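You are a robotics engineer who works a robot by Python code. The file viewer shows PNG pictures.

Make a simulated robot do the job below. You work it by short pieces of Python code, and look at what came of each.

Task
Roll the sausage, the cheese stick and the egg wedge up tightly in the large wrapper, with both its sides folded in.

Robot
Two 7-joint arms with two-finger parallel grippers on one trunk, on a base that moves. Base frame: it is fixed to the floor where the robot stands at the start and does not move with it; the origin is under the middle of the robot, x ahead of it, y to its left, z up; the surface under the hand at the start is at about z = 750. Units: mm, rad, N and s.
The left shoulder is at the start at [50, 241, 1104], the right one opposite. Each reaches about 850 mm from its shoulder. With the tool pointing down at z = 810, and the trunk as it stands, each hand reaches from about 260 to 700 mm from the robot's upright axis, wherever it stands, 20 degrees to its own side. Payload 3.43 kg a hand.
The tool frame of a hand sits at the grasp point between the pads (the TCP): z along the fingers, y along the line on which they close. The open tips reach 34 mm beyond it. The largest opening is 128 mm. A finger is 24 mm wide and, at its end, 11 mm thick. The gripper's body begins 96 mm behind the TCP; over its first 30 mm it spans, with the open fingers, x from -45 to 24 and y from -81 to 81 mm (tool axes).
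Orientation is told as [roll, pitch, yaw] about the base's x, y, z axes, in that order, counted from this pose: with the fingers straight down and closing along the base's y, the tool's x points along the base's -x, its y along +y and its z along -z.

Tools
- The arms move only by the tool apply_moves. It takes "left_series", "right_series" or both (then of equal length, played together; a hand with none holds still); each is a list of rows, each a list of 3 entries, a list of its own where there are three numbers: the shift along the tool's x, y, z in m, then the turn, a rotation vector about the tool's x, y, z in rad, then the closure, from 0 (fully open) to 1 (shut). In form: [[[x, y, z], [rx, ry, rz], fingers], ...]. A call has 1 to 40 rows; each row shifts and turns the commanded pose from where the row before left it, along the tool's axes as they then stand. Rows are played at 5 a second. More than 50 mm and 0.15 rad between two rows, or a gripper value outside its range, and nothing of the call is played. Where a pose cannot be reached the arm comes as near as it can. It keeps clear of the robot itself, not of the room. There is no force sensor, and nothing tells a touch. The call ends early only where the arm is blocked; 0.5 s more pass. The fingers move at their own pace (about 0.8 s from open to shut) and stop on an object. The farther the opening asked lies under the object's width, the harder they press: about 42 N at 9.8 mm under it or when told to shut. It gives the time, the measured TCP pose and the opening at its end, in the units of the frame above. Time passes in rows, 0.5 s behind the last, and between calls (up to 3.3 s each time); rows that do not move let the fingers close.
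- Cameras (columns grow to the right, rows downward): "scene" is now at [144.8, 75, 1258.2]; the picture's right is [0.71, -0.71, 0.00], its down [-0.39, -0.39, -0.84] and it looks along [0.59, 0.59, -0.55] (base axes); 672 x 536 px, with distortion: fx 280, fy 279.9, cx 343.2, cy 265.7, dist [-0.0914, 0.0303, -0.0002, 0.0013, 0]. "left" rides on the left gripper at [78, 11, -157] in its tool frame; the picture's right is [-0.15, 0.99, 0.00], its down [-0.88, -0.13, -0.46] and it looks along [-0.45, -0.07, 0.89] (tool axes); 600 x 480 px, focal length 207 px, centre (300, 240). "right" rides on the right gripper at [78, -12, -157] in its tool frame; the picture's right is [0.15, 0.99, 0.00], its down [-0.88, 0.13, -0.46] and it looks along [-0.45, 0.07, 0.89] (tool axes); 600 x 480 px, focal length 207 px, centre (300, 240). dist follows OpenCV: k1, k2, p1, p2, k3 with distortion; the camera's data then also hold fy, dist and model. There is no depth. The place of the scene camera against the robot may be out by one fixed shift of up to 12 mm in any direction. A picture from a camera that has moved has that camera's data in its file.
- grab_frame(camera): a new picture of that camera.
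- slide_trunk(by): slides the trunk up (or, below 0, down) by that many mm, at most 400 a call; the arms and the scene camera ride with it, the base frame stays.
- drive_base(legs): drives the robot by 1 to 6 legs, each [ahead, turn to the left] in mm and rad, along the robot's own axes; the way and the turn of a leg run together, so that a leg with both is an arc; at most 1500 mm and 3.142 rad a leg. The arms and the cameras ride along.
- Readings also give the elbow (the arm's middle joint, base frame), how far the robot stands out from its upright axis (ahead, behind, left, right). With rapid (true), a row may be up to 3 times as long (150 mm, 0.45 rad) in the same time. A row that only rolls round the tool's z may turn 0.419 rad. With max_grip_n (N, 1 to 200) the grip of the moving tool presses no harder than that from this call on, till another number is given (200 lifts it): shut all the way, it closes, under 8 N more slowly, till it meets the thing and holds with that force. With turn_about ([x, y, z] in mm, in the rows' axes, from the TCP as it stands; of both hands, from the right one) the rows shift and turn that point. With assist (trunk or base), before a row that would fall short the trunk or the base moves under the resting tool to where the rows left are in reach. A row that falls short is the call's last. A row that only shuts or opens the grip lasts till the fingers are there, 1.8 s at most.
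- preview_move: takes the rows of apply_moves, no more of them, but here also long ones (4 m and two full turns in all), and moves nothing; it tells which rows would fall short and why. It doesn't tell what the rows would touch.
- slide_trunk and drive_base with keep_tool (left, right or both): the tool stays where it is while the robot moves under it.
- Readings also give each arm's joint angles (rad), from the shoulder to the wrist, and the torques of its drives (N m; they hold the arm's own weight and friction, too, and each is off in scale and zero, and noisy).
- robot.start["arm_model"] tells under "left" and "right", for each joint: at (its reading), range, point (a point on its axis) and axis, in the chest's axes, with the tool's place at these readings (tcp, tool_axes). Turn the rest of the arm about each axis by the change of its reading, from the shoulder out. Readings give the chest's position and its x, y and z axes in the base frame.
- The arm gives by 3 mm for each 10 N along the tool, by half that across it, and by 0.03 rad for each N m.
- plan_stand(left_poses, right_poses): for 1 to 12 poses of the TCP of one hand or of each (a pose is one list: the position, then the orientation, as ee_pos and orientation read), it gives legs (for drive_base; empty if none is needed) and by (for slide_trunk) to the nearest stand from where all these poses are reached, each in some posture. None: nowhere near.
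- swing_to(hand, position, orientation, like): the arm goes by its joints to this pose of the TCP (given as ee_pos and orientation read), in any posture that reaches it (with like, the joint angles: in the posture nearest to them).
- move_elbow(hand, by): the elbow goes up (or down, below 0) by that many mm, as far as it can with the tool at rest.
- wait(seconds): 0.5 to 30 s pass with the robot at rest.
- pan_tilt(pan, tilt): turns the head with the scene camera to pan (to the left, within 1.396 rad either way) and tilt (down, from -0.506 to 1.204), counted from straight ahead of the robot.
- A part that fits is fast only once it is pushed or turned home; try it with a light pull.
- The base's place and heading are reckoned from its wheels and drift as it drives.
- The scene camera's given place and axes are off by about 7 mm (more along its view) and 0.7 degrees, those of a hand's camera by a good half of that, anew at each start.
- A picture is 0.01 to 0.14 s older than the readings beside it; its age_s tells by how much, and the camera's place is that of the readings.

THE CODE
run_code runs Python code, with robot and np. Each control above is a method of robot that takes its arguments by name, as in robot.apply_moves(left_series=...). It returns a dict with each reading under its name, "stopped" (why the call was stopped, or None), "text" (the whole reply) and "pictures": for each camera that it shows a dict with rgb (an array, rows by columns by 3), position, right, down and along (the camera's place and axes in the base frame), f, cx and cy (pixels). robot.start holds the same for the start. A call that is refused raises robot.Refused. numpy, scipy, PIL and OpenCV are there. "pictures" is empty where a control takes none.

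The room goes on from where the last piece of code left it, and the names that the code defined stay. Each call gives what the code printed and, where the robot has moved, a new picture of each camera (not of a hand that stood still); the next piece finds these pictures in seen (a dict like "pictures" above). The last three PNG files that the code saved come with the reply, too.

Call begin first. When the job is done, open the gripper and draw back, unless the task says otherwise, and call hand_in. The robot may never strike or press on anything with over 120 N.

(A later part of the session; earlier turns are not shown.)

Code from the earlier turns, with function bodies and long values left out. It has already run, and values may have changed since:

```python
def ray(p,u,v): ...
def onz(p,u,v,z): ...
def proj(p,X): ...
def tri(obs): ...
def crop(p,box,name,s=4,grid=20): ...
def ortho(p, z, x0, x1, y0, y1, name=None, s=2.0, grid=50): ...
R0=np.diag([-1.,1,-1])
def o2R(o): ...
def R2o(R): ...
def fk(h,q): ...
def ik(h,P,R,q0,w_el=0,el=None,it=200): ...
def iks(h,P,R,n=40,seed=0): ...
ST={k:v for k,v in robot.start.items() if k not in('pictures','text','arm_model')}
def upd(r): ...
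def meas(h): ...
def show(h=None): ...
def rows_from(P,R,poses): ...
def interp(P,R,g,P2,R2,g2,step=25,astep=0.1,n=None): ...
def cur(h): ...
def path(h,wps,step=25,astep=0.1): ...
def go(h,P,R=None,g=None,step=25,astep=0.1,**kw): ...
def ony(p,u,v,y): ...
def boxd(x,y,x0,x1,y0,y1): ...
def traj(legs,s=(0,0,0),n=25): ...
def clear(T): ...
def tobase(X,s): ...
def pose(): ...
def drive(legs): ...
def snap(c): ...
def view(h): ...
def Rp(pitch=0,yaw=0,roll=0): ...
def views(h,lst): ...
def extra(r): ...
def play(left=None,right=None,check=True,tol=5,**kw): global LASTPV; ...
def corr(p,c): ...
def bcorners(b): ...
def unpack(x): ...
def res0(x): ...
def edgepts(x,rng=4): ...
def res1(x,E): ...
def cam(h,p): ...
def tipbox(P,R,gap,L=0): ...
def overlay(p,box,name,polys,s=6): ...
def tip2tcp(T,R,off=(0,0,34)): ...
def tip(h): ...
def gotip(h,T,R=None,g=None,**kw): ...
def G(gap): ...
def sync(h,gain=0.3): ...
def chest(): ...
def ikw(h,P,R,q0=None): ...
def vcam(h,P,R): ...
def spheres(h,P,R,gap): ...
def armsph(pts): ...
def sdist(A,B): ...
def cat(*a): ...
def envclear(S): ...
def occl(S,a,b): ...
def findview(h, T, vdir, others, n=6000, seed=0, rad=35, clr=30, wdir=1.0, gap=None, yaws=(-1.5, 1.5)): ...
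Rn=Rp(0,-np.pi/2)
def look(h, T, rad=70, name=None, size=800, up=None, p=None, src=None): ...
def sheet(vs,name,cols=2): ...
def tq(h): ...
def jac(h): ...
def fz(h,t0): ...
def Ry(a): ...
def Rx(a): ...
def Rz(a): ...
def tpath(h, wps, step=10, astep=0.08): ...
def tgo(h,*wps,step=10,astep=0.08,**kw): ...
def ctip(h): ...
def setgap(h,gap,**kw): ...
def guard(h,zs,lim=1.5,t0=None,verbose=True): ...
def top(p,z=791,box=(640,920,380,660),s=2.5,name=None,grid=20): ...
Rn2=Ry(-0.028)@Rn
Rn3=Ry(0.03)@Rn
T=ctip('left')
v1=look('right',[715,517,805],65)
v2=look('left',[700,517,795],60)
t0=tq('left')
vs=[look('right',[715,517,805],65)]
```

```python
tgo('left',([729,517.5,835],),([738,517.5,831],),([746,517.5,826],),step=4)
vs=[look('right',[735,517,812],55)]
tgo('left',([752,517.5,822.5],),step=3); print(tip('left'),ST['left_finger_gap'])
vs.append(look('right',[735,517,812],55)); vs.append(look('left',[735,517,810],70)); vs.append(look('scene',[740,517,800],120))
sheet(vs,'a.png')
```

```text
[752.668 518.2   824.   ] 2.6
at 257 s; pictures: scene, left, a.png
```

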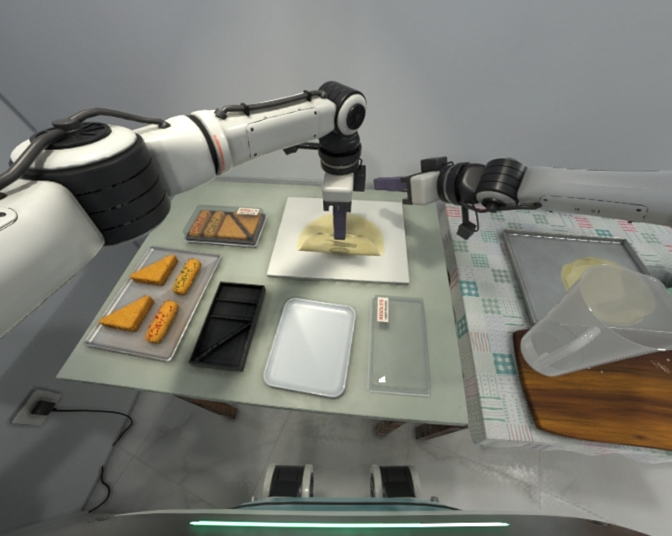

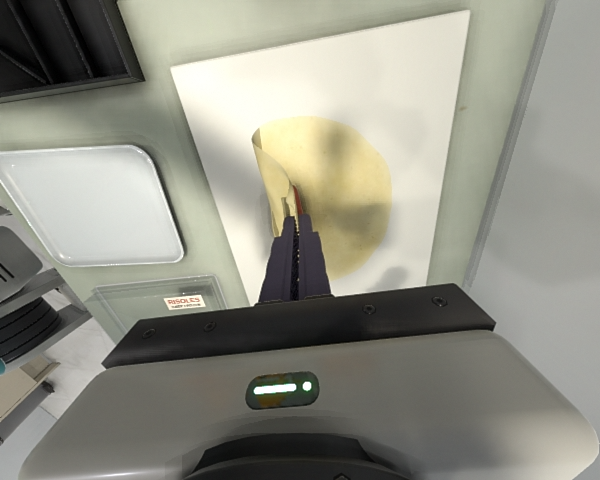

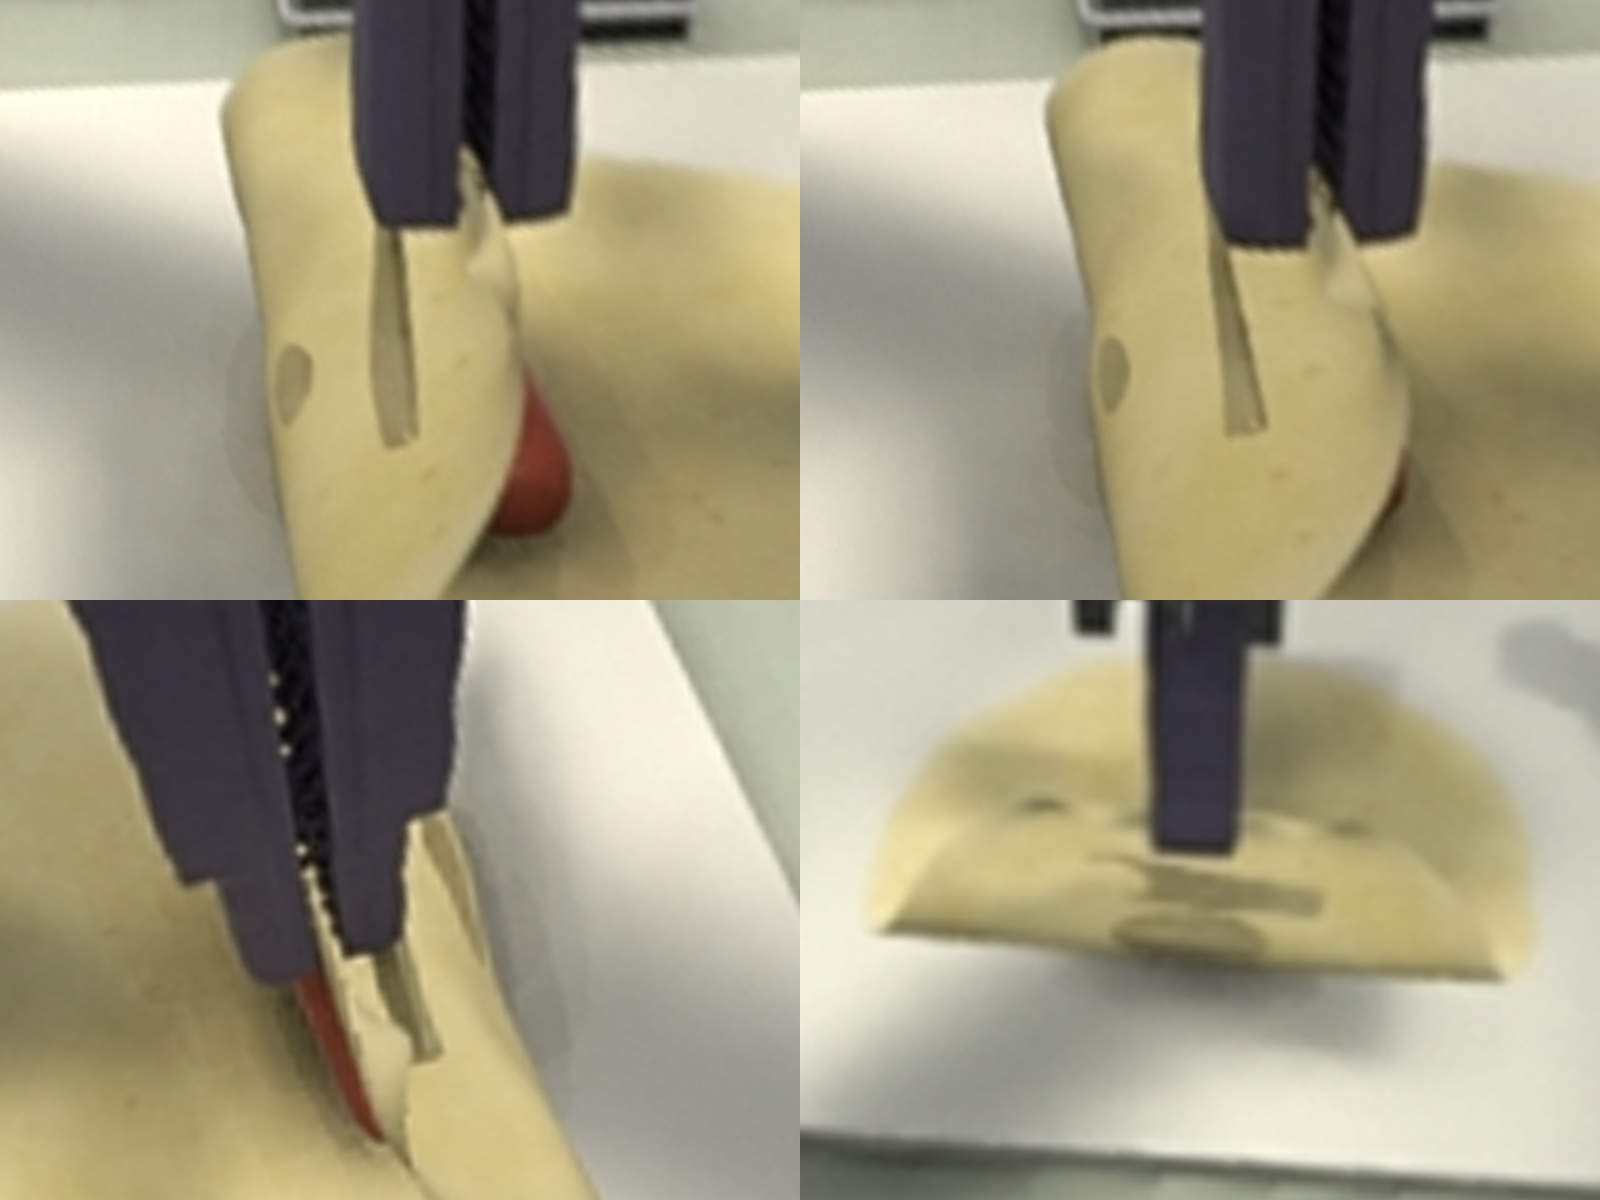

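```python
tgo('left',([755,517.5,821.5],),step=3)
tgo('left',([760,517.5,822],Ry(-0.03)@Rn,G(22)),step=1.2,astep=0.02); upd(robot.wait(seconds=0.6)); print(ST['left_finger_gap'])
vs=[look('right',[740,517,812],55),look('left',[745,517,810],70)]
tgo('left',([760,517.5,850],Ry(-0.06)@Rn),step=7); sync('left')
vs+=[look('right',[740,517,812],55),look('left',[745,517,810],70)]
sheet(vs,'a.png')
```

```text
22.3
at 261 s; pictures: scene, left, a.png
```

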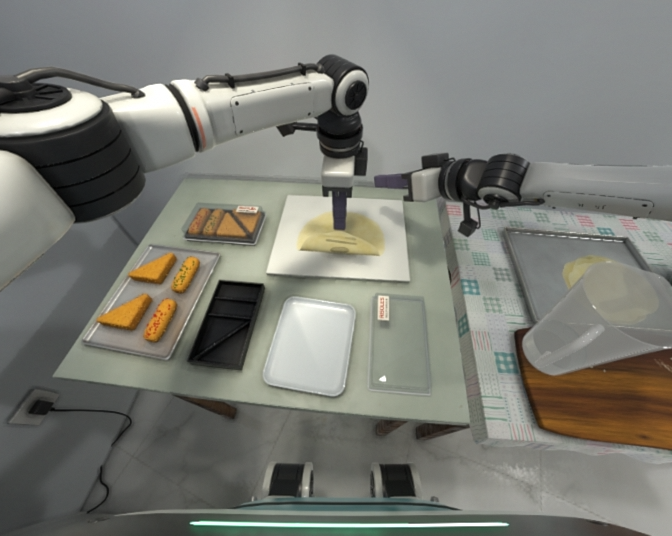

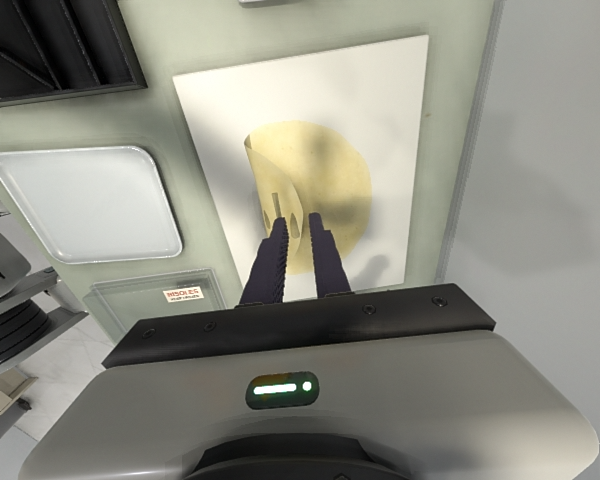

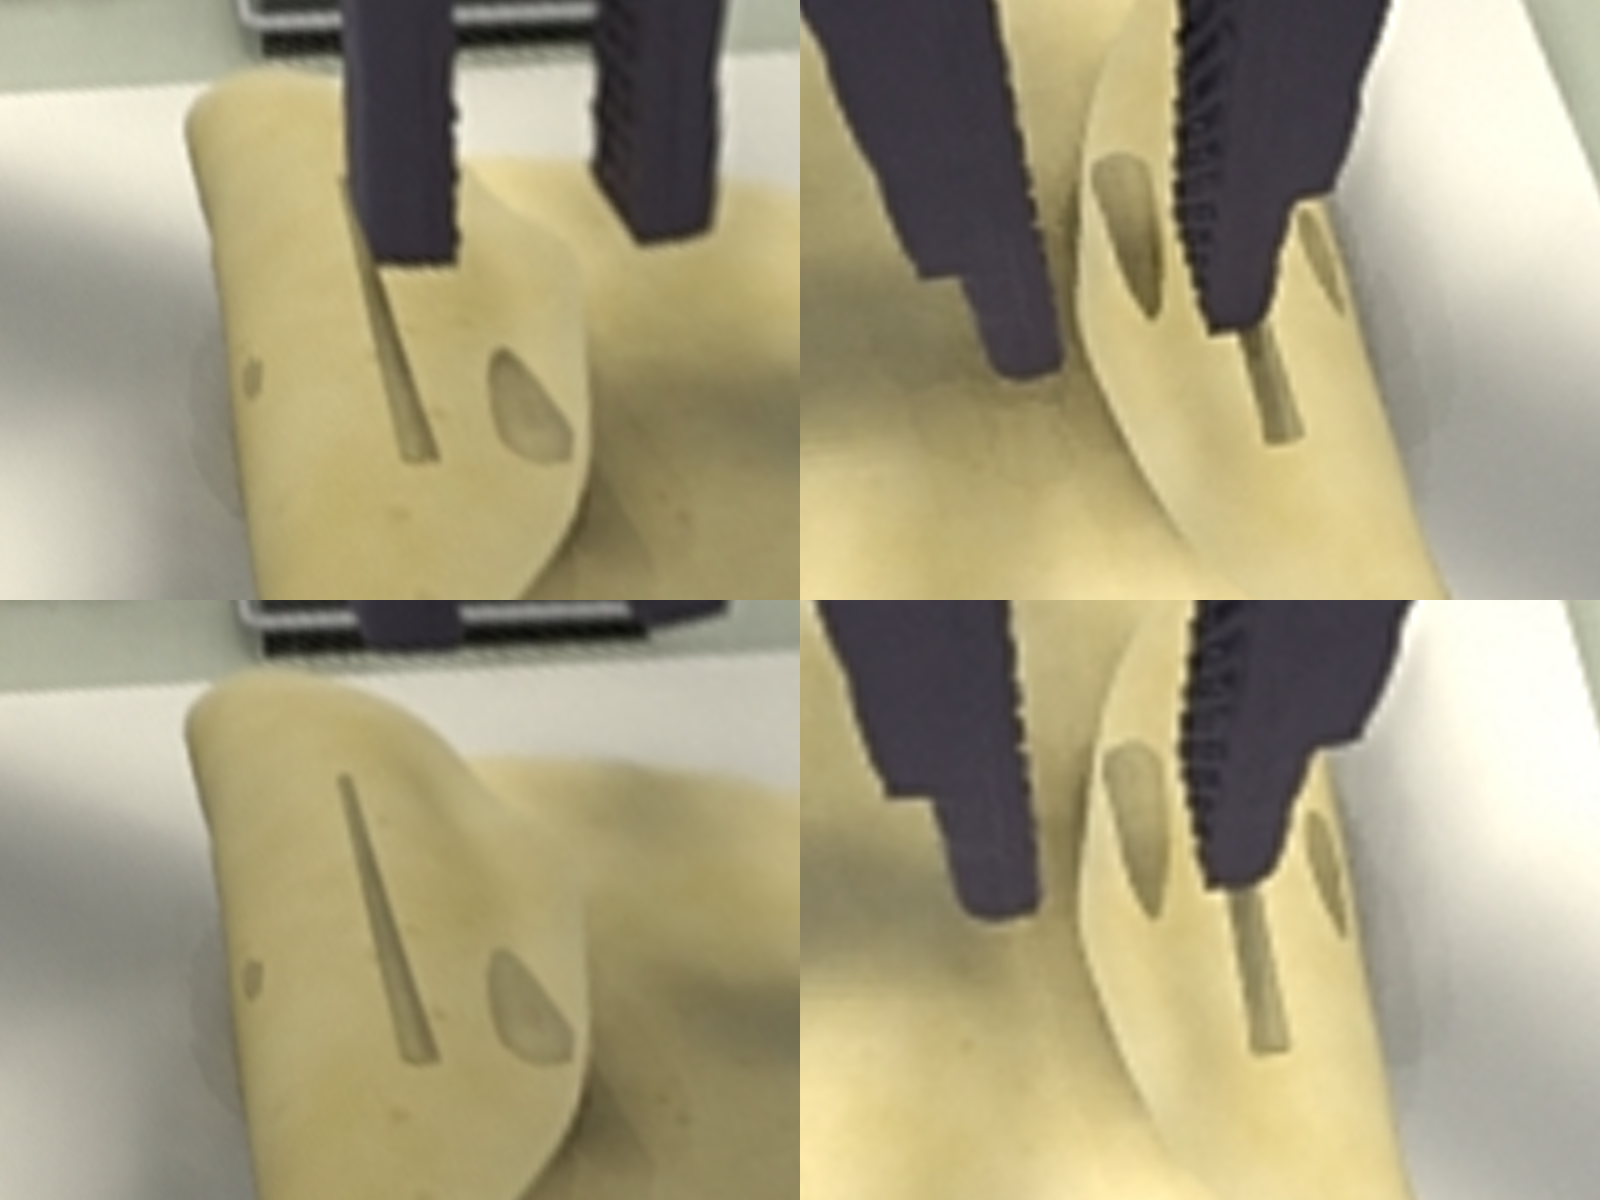

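```python
tgo('left',([800,517,880],Rp(-0.25,0),G(110)),step=20,astep=0.14,max_grip_n=200); sync('left')
pA=cam('left',snap('left'))
tgo('left',([760,540,860],o2R([0.15,-0.6,-1.4]),G(110)),step=20,astep=0.14); sync('left'); show('left')
pB=cam('left',snap('left')); pR=cam('right',snap('right'))
top(pA,793,(660,900,390,650),4,'a.png')
sheet([look('left',[745,540,800],70,p=pB),look('left',[745,517,800],110,p=pA),look('right',[745,480,800],70,p=pR)],'b.png')
```

```text
left [750.8, 557.3, 888.0] [0.151, -0.597, -1.403] gap 109.7 elb [473.8, 884.4, 1113.7] q [1.368, 0.555, -1.532, 1.412, 1.651, -0.901, -0.637]
at 266 s; pictures: scene, left, a.png, b.png
```

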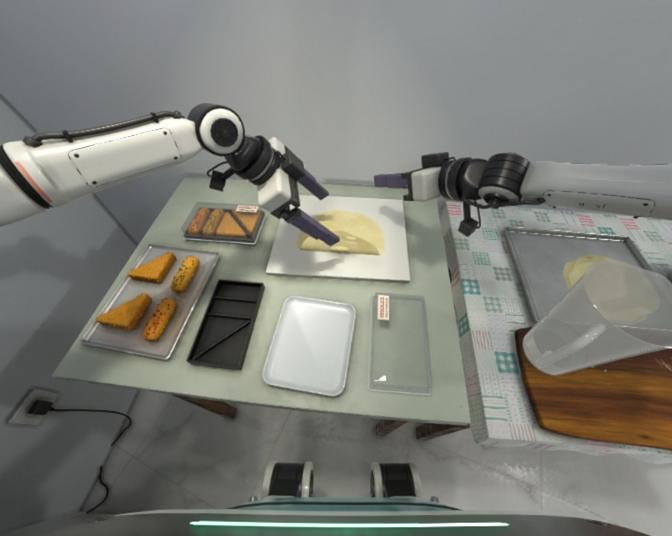

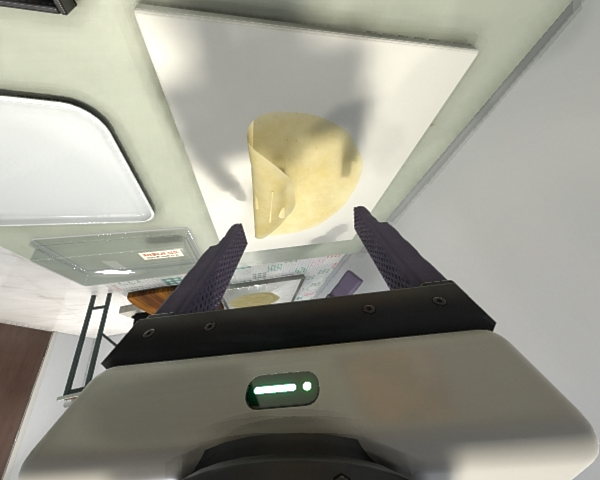

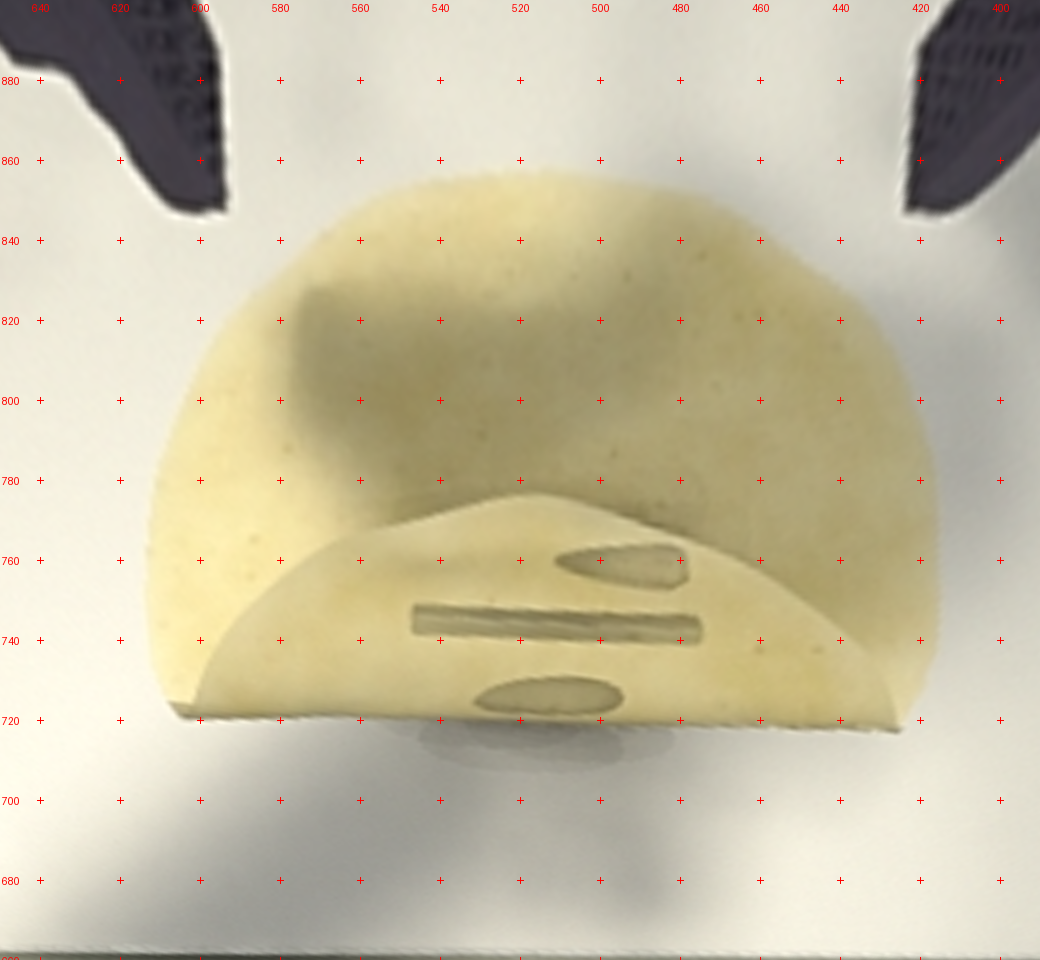

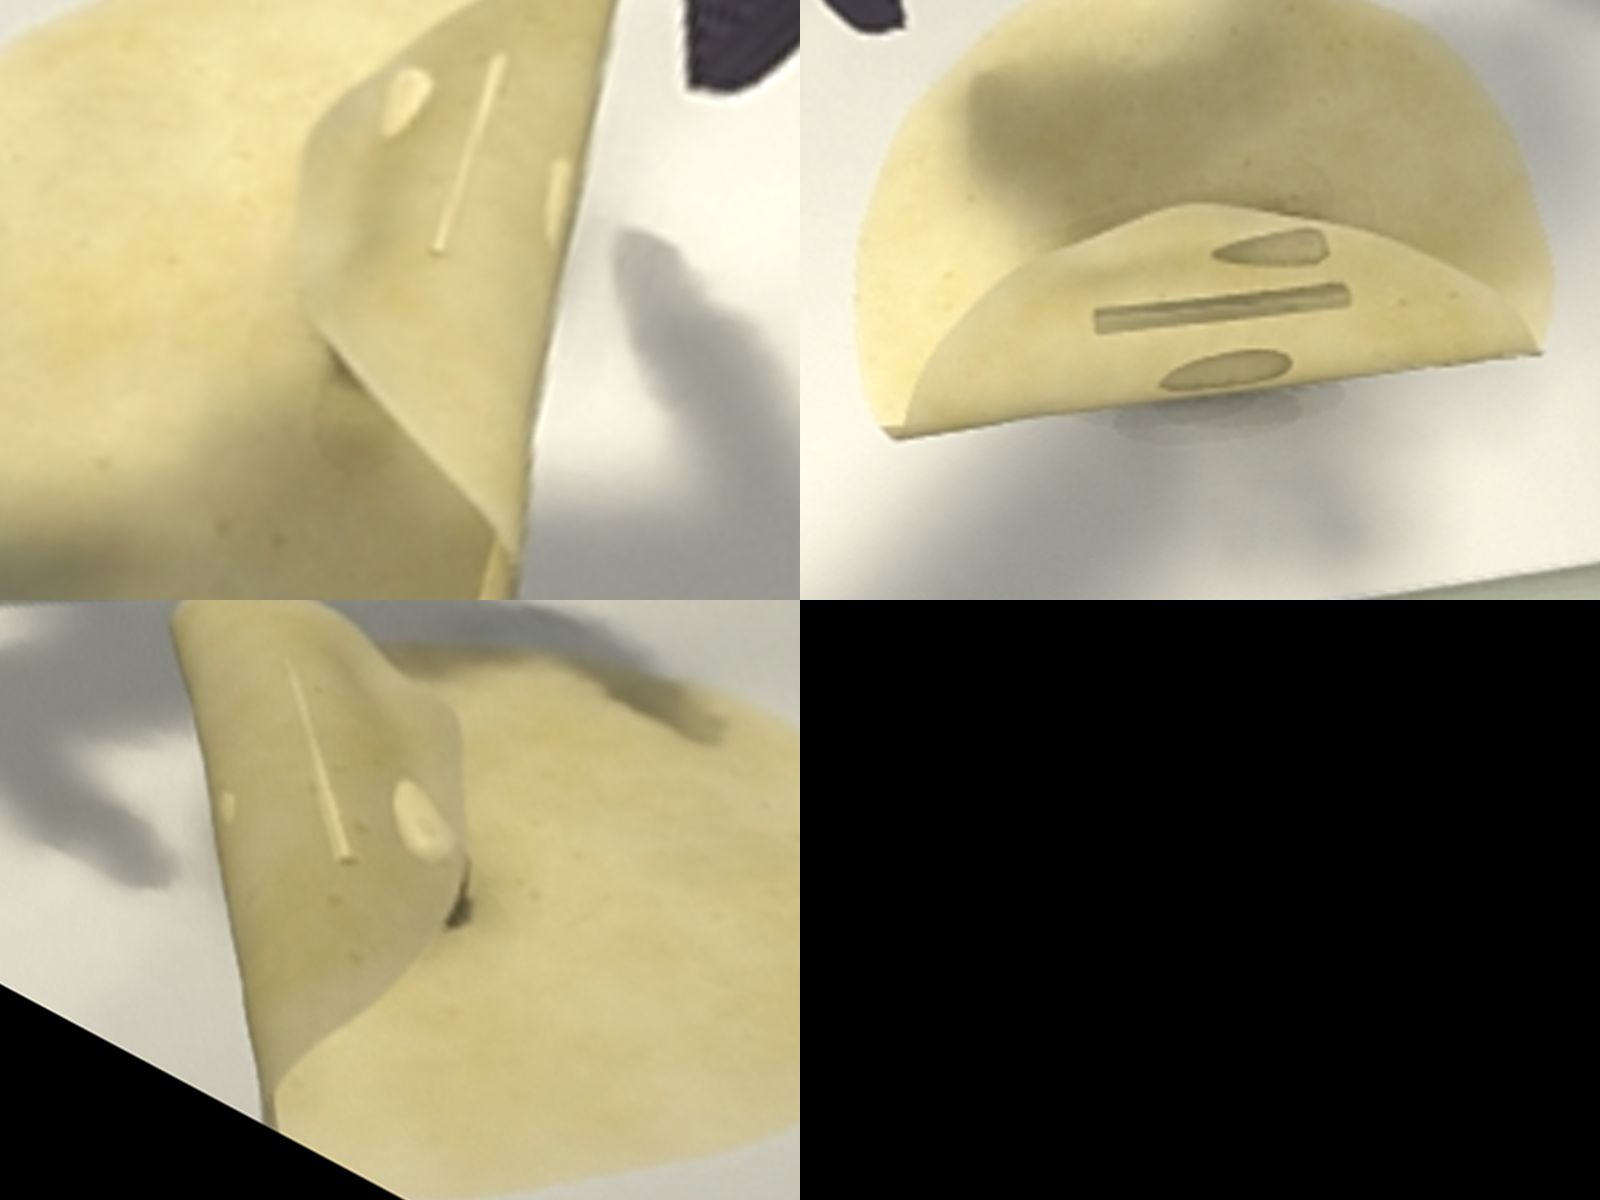

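```python
RL=Rx(-0.028)@R0
tgo('left',([762,603,850],RL,G(22)),step=20,astep=0.14); sync('left'); show('left')
oth=[(tip2tcp([762,603,793],RL),RL,22),(tip2tcp([762,560,850],RL),RL,22),(tip2tcp([762,510,825],Rp(-0.1)),Rp(-0.1),22)]
V=findview('right',[745,550,805],[-0.6,-0.8,0.5],oth,n=30000,rad=60,clr=25,wdir=1.5)
V2=findview('right',[745,550,805],[0.5,-0.8,0.5],oth,n=30000,rad=60,clr=25,wdir=1.5)
```

```text
left [760.6, 601.3, 884.6] [-0.029, 0.005, -0.004] gap 22.0 elb [517.7, 781.7, 1152.2] q [1.55, 0.204, -1.691, 0.939, 1.656, -1.443, 0.675]
view [598.151 529.817 918.243] [-0.094 -1.051  1.467] D 289 uv [189.227 107.064] q [ 1.64   0.71  -2.095  2.047 -2.376  0.085 -2.547]
none 27
at 269 s; pictures: scene, left
```

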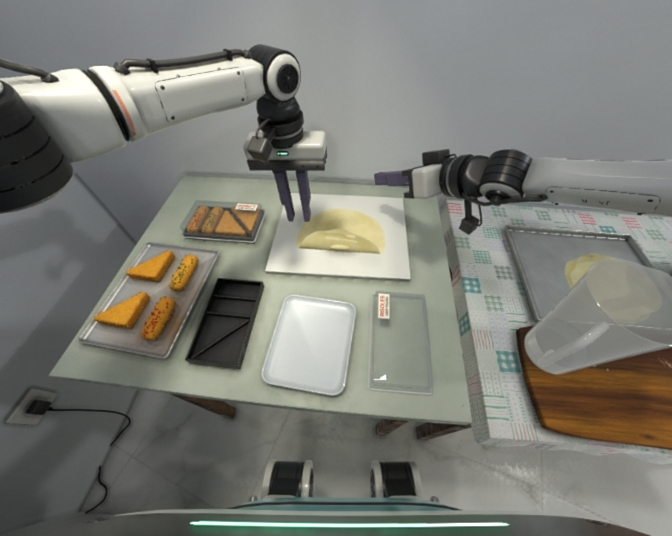

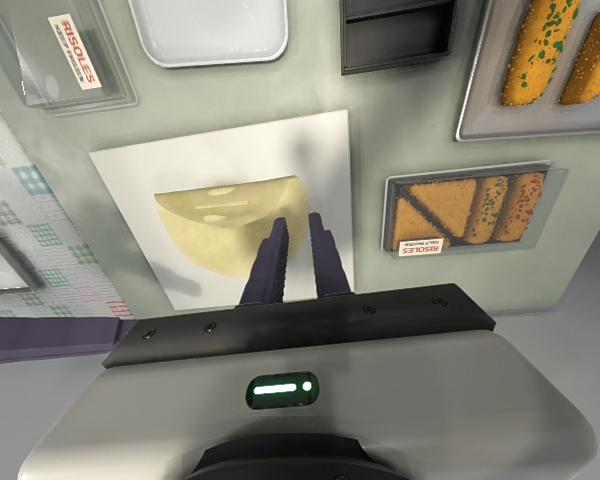

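```python
tgo('left',([762,603.5,799],RL),step=12); sync('left'); print(tip('left'),ST['left_orientation'],ST['left_finger_gap'])
v2=look('left',[750,590,795],60); v1=look('right',[750,570,805],70)
sheet([v1,v2],'a.png'); top(v2['src'],792,(690,820,520,650),6,'b.png',10)
```

```text
[762.125 604.515 797.115] [-0.029, 0.005, -0.005] 22.0
at 270 s; pictures: scene, left, a.png, b.png
```

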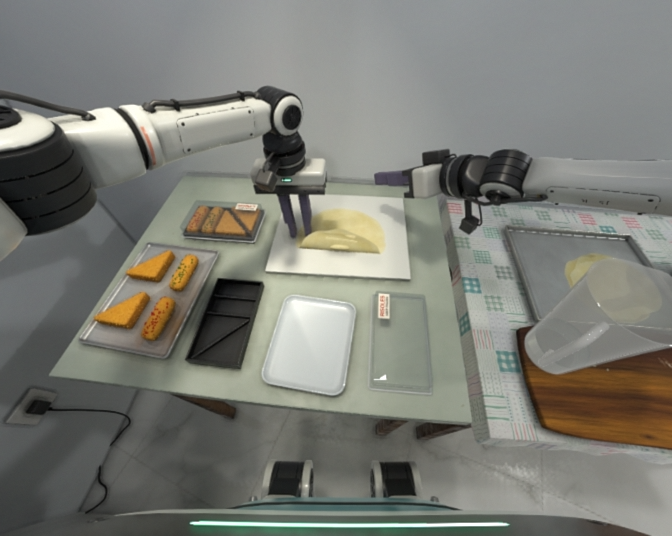

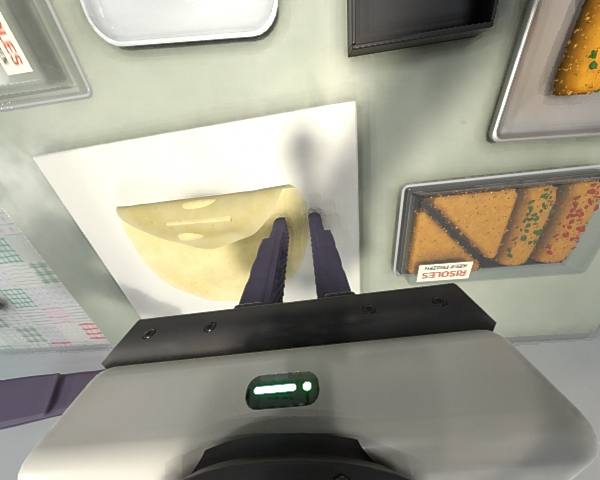

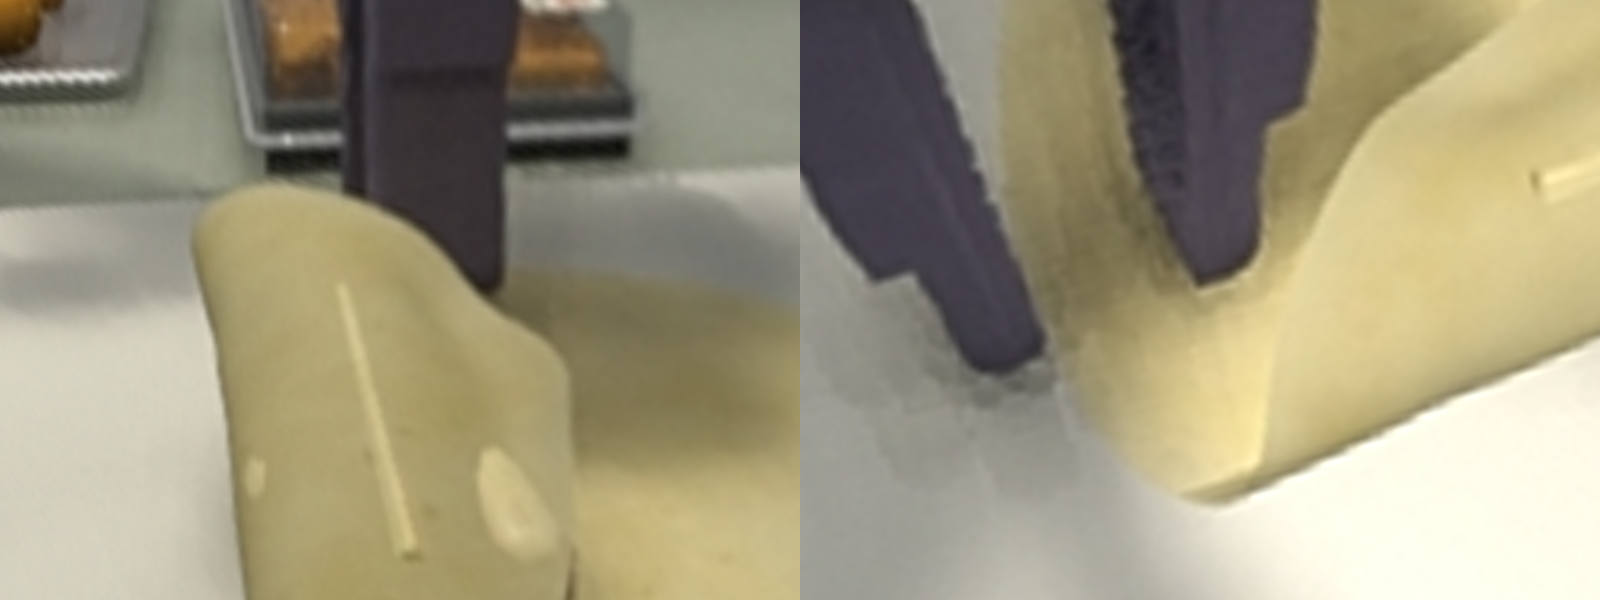

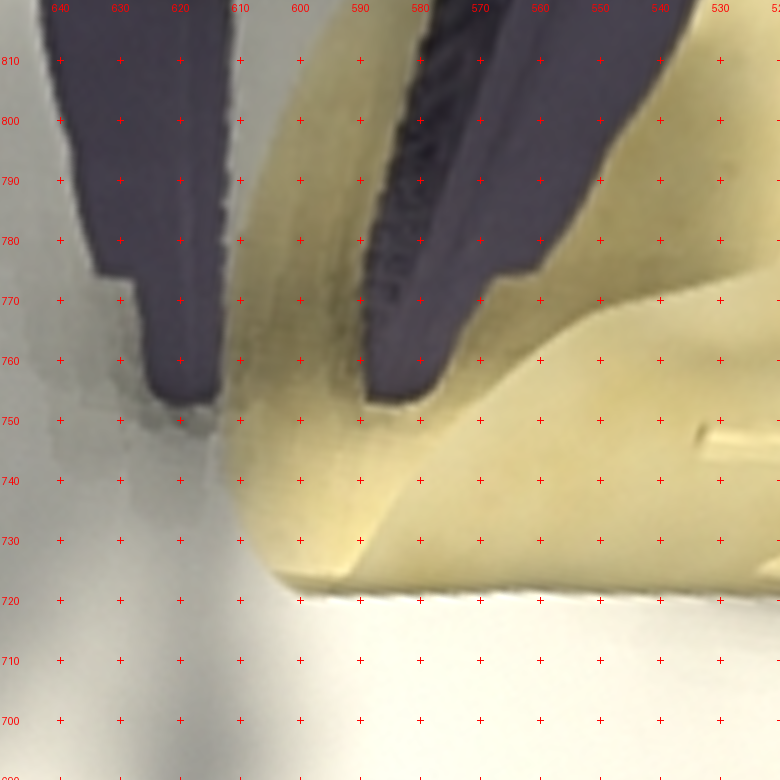

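```python
tgo('left',([760,604.8,797],RL),step=12); sync('left'); t0=tq('left')
guard('left',[794.5,793,792,791,790.3,789.6],lim=5,t0=t0)
setgap('left',15,max_grip_n=10); print(ST['left_finger_gap'],tip('left'),ST['left_orientation'],fz('left',t0))
vs=[look('left',[750,590,795],60)]
setgap('left',7); go('left',None,None,1.0,check=False); upd(robot.wait(seconds=0.5)); print(ST['left_finger_gap'],tip('left'))
vs.append(look('left',[750,590,795],60))
sheet(vs,'a.png'); top(vs[-1]['src'],800,(690,820,440,650),5,'b.png',10)
```

```text
guard [(794.5, 794.4, 0.5), (793.0, 793.0, 0.9), (792.0, 792.6, 1.9), (791.0, 792.5, 4.0), (790.3, 792.5, 3.3), (789.6, 792.5, 5.5)]
13.5 [761.604 604.482 792.513] [-0.027, -0.003, 0.002] 5.139987522836706
2.6 [761.672 603.651 794.111]
at 277 s; pictures: scene, left, a.png, b.png
```

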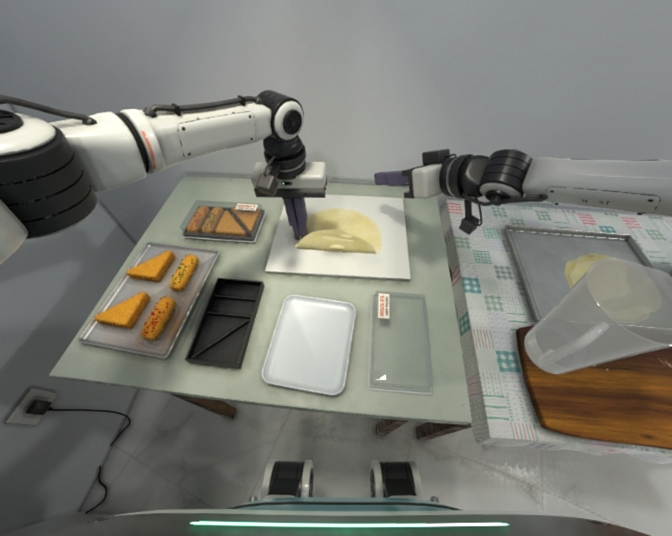

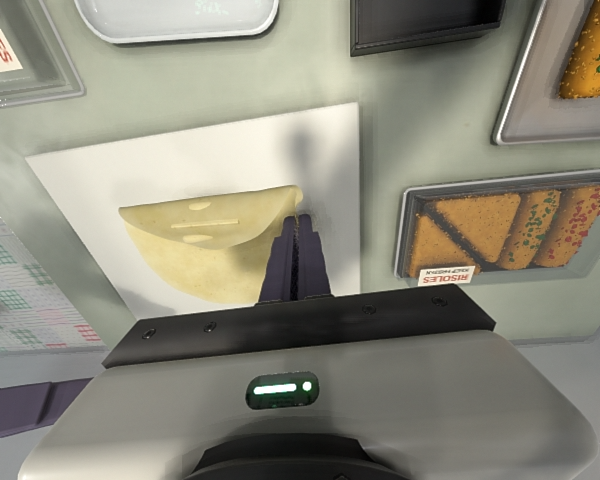

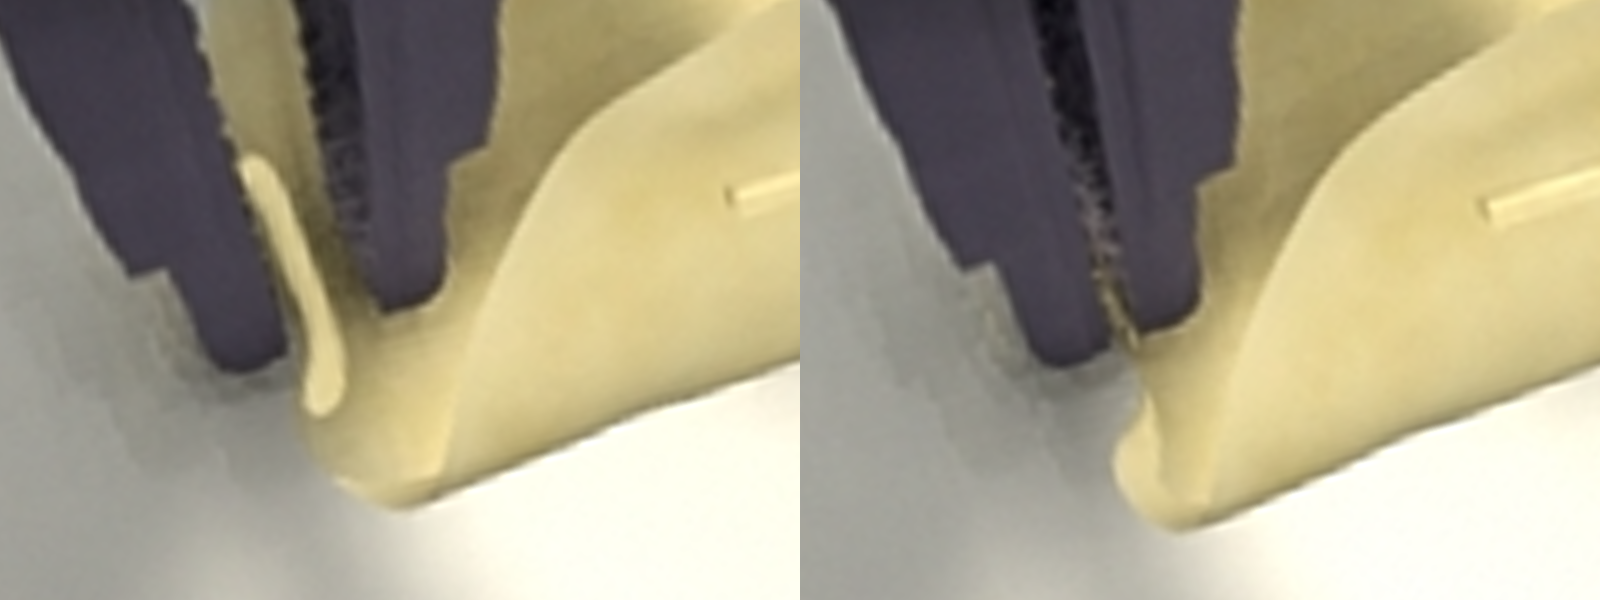

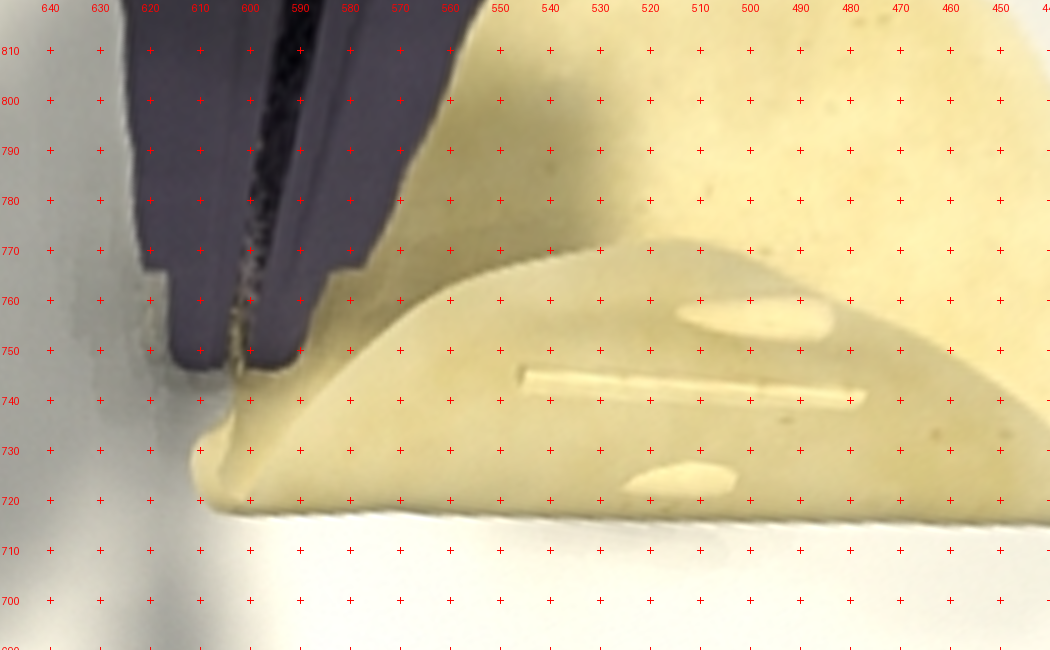

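```python
def three(T,rad=65,name='a.png',hs=('left','right','scene')):
    vs=[look(h,T,rad if h!='scene' else max(rad,90)) for h in hs]; return vs
def arc(h,x,yc,zc,r,a0,a1,sg,R=None,n=6):
    return [([x,yc+sg*r*np.cos(a),zc+r*np.sin(a)],R) for a in np.linspace(a0,a1,n)]
tgo('left',([760,604,797],R0),*arc('left',760,563,794,41,0.25,0.9,1,R0,4),step=4)
vs=three([750,560,810],hs=('left','scene'))
tgo('left',*arc('left',760,563,794,41,1.1,1.6,1,Rp(-0.04),4),step=4)
vs+=three([750,560,810],hs=('left','scene'))
sheet(vs,'a.png'); look('right',[750,550,810],70,'b.png');
```

```text
at 282 s; pictures: scene, left, a.png, b.png
```

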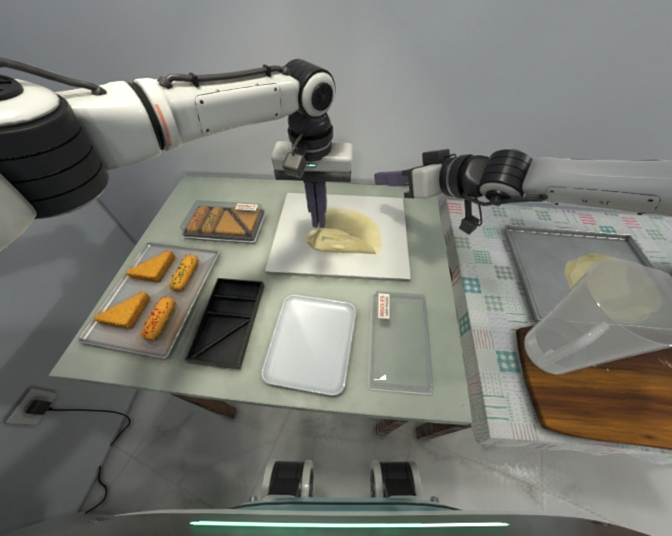

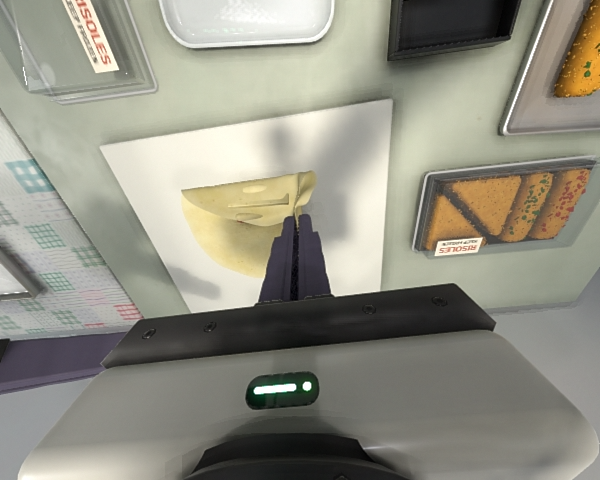

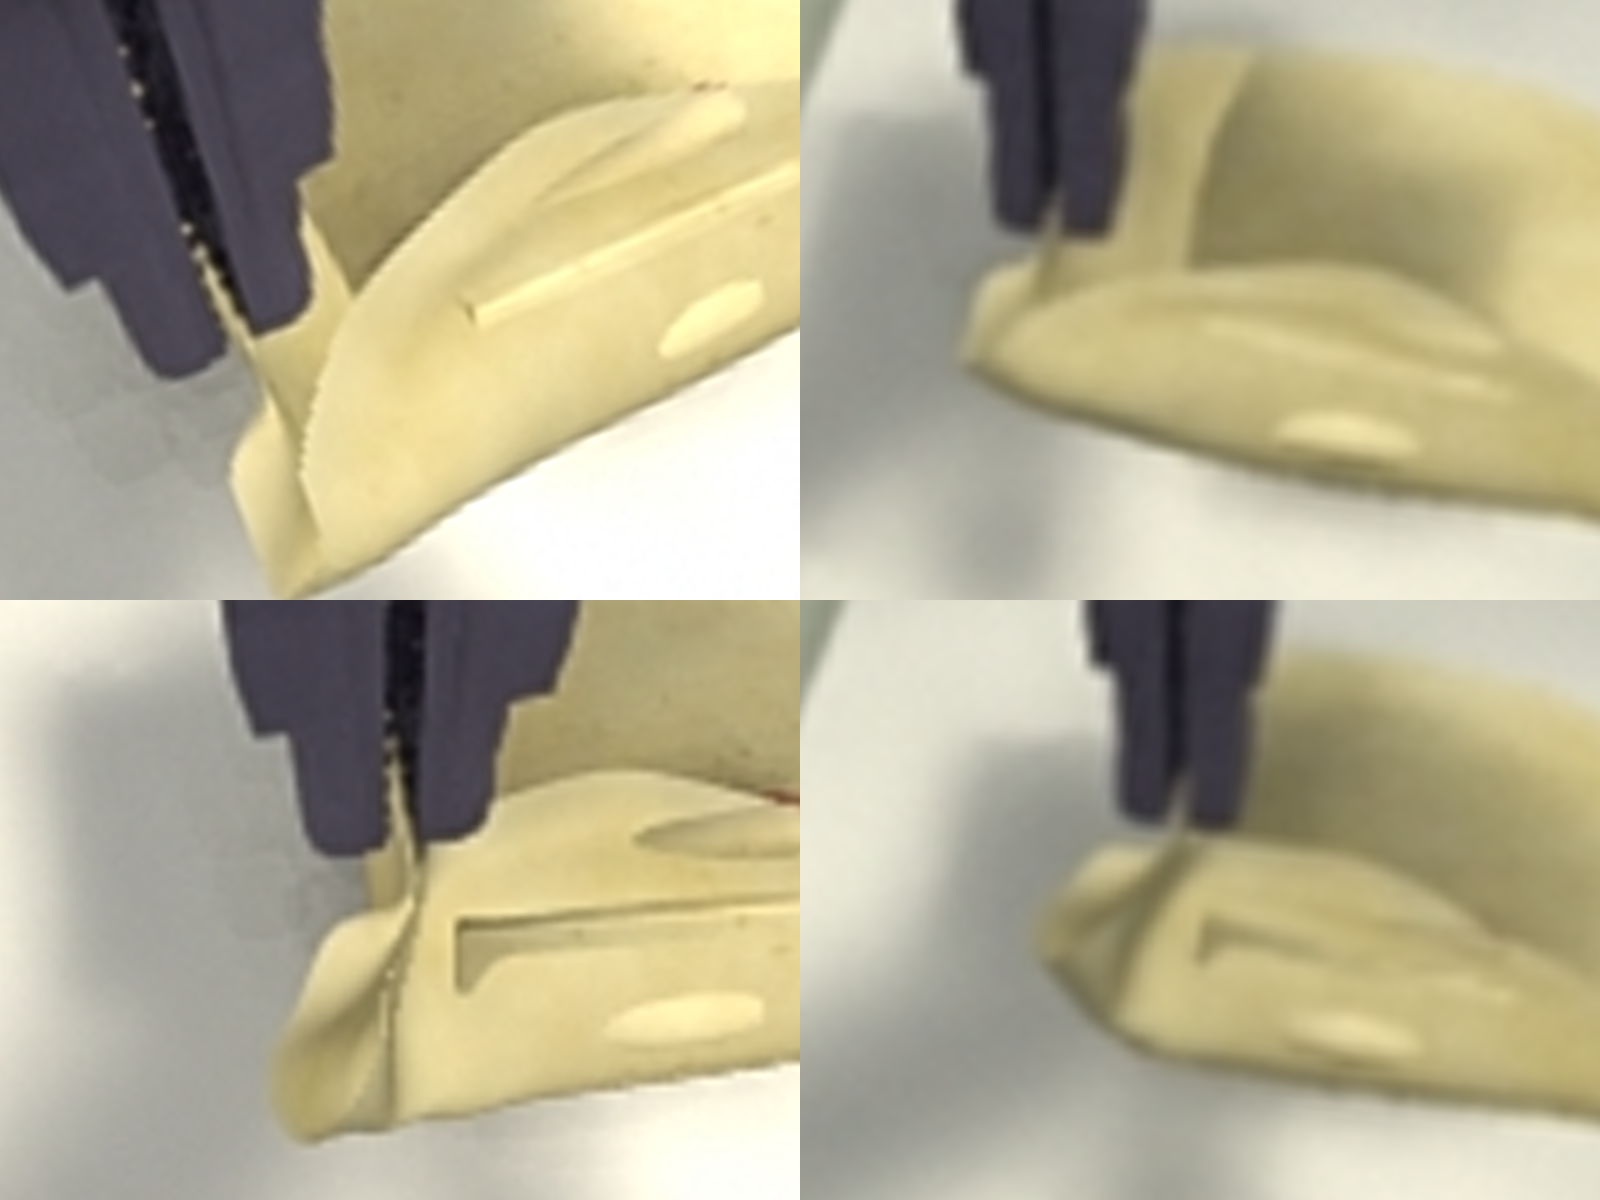

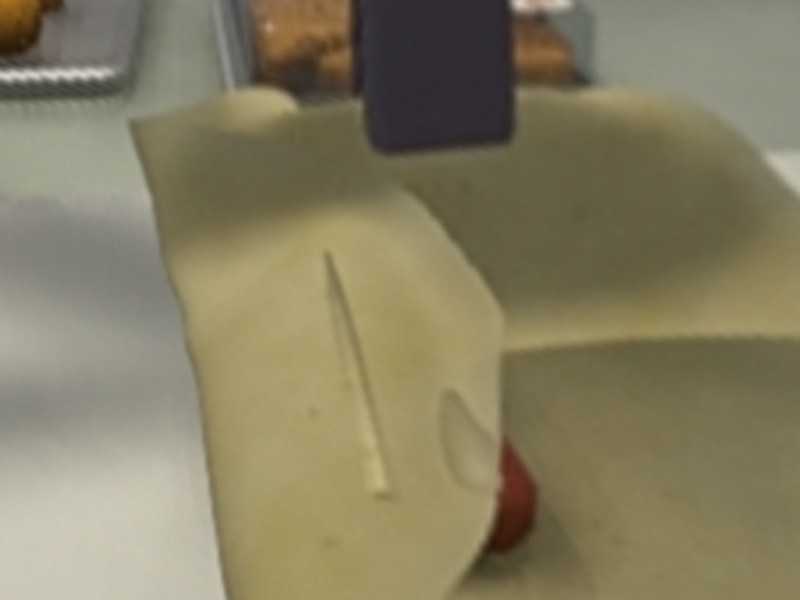

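```python
tgo('left',([760,552,833],Rp(-0.05)),([760,544,829],),([760,537,824],Rp(-0.07)),step=4)
vs=three([750,550,810],hs=('left','right'))
tgo('left',([760,531,821],Rp(-0.07,0.12)),step=3,astep=0.05)
vs+=three([750,550,810],hs=('left','right'))
sheet(vs,'a.png'); sheet([look('scene',[750,530,810],100),top(vs[2]['src'],805,(690,840,420,620),4,None,10)],'b.png')
```

```text
at 286 s; pictures: scene, left, a.png, b.png
```

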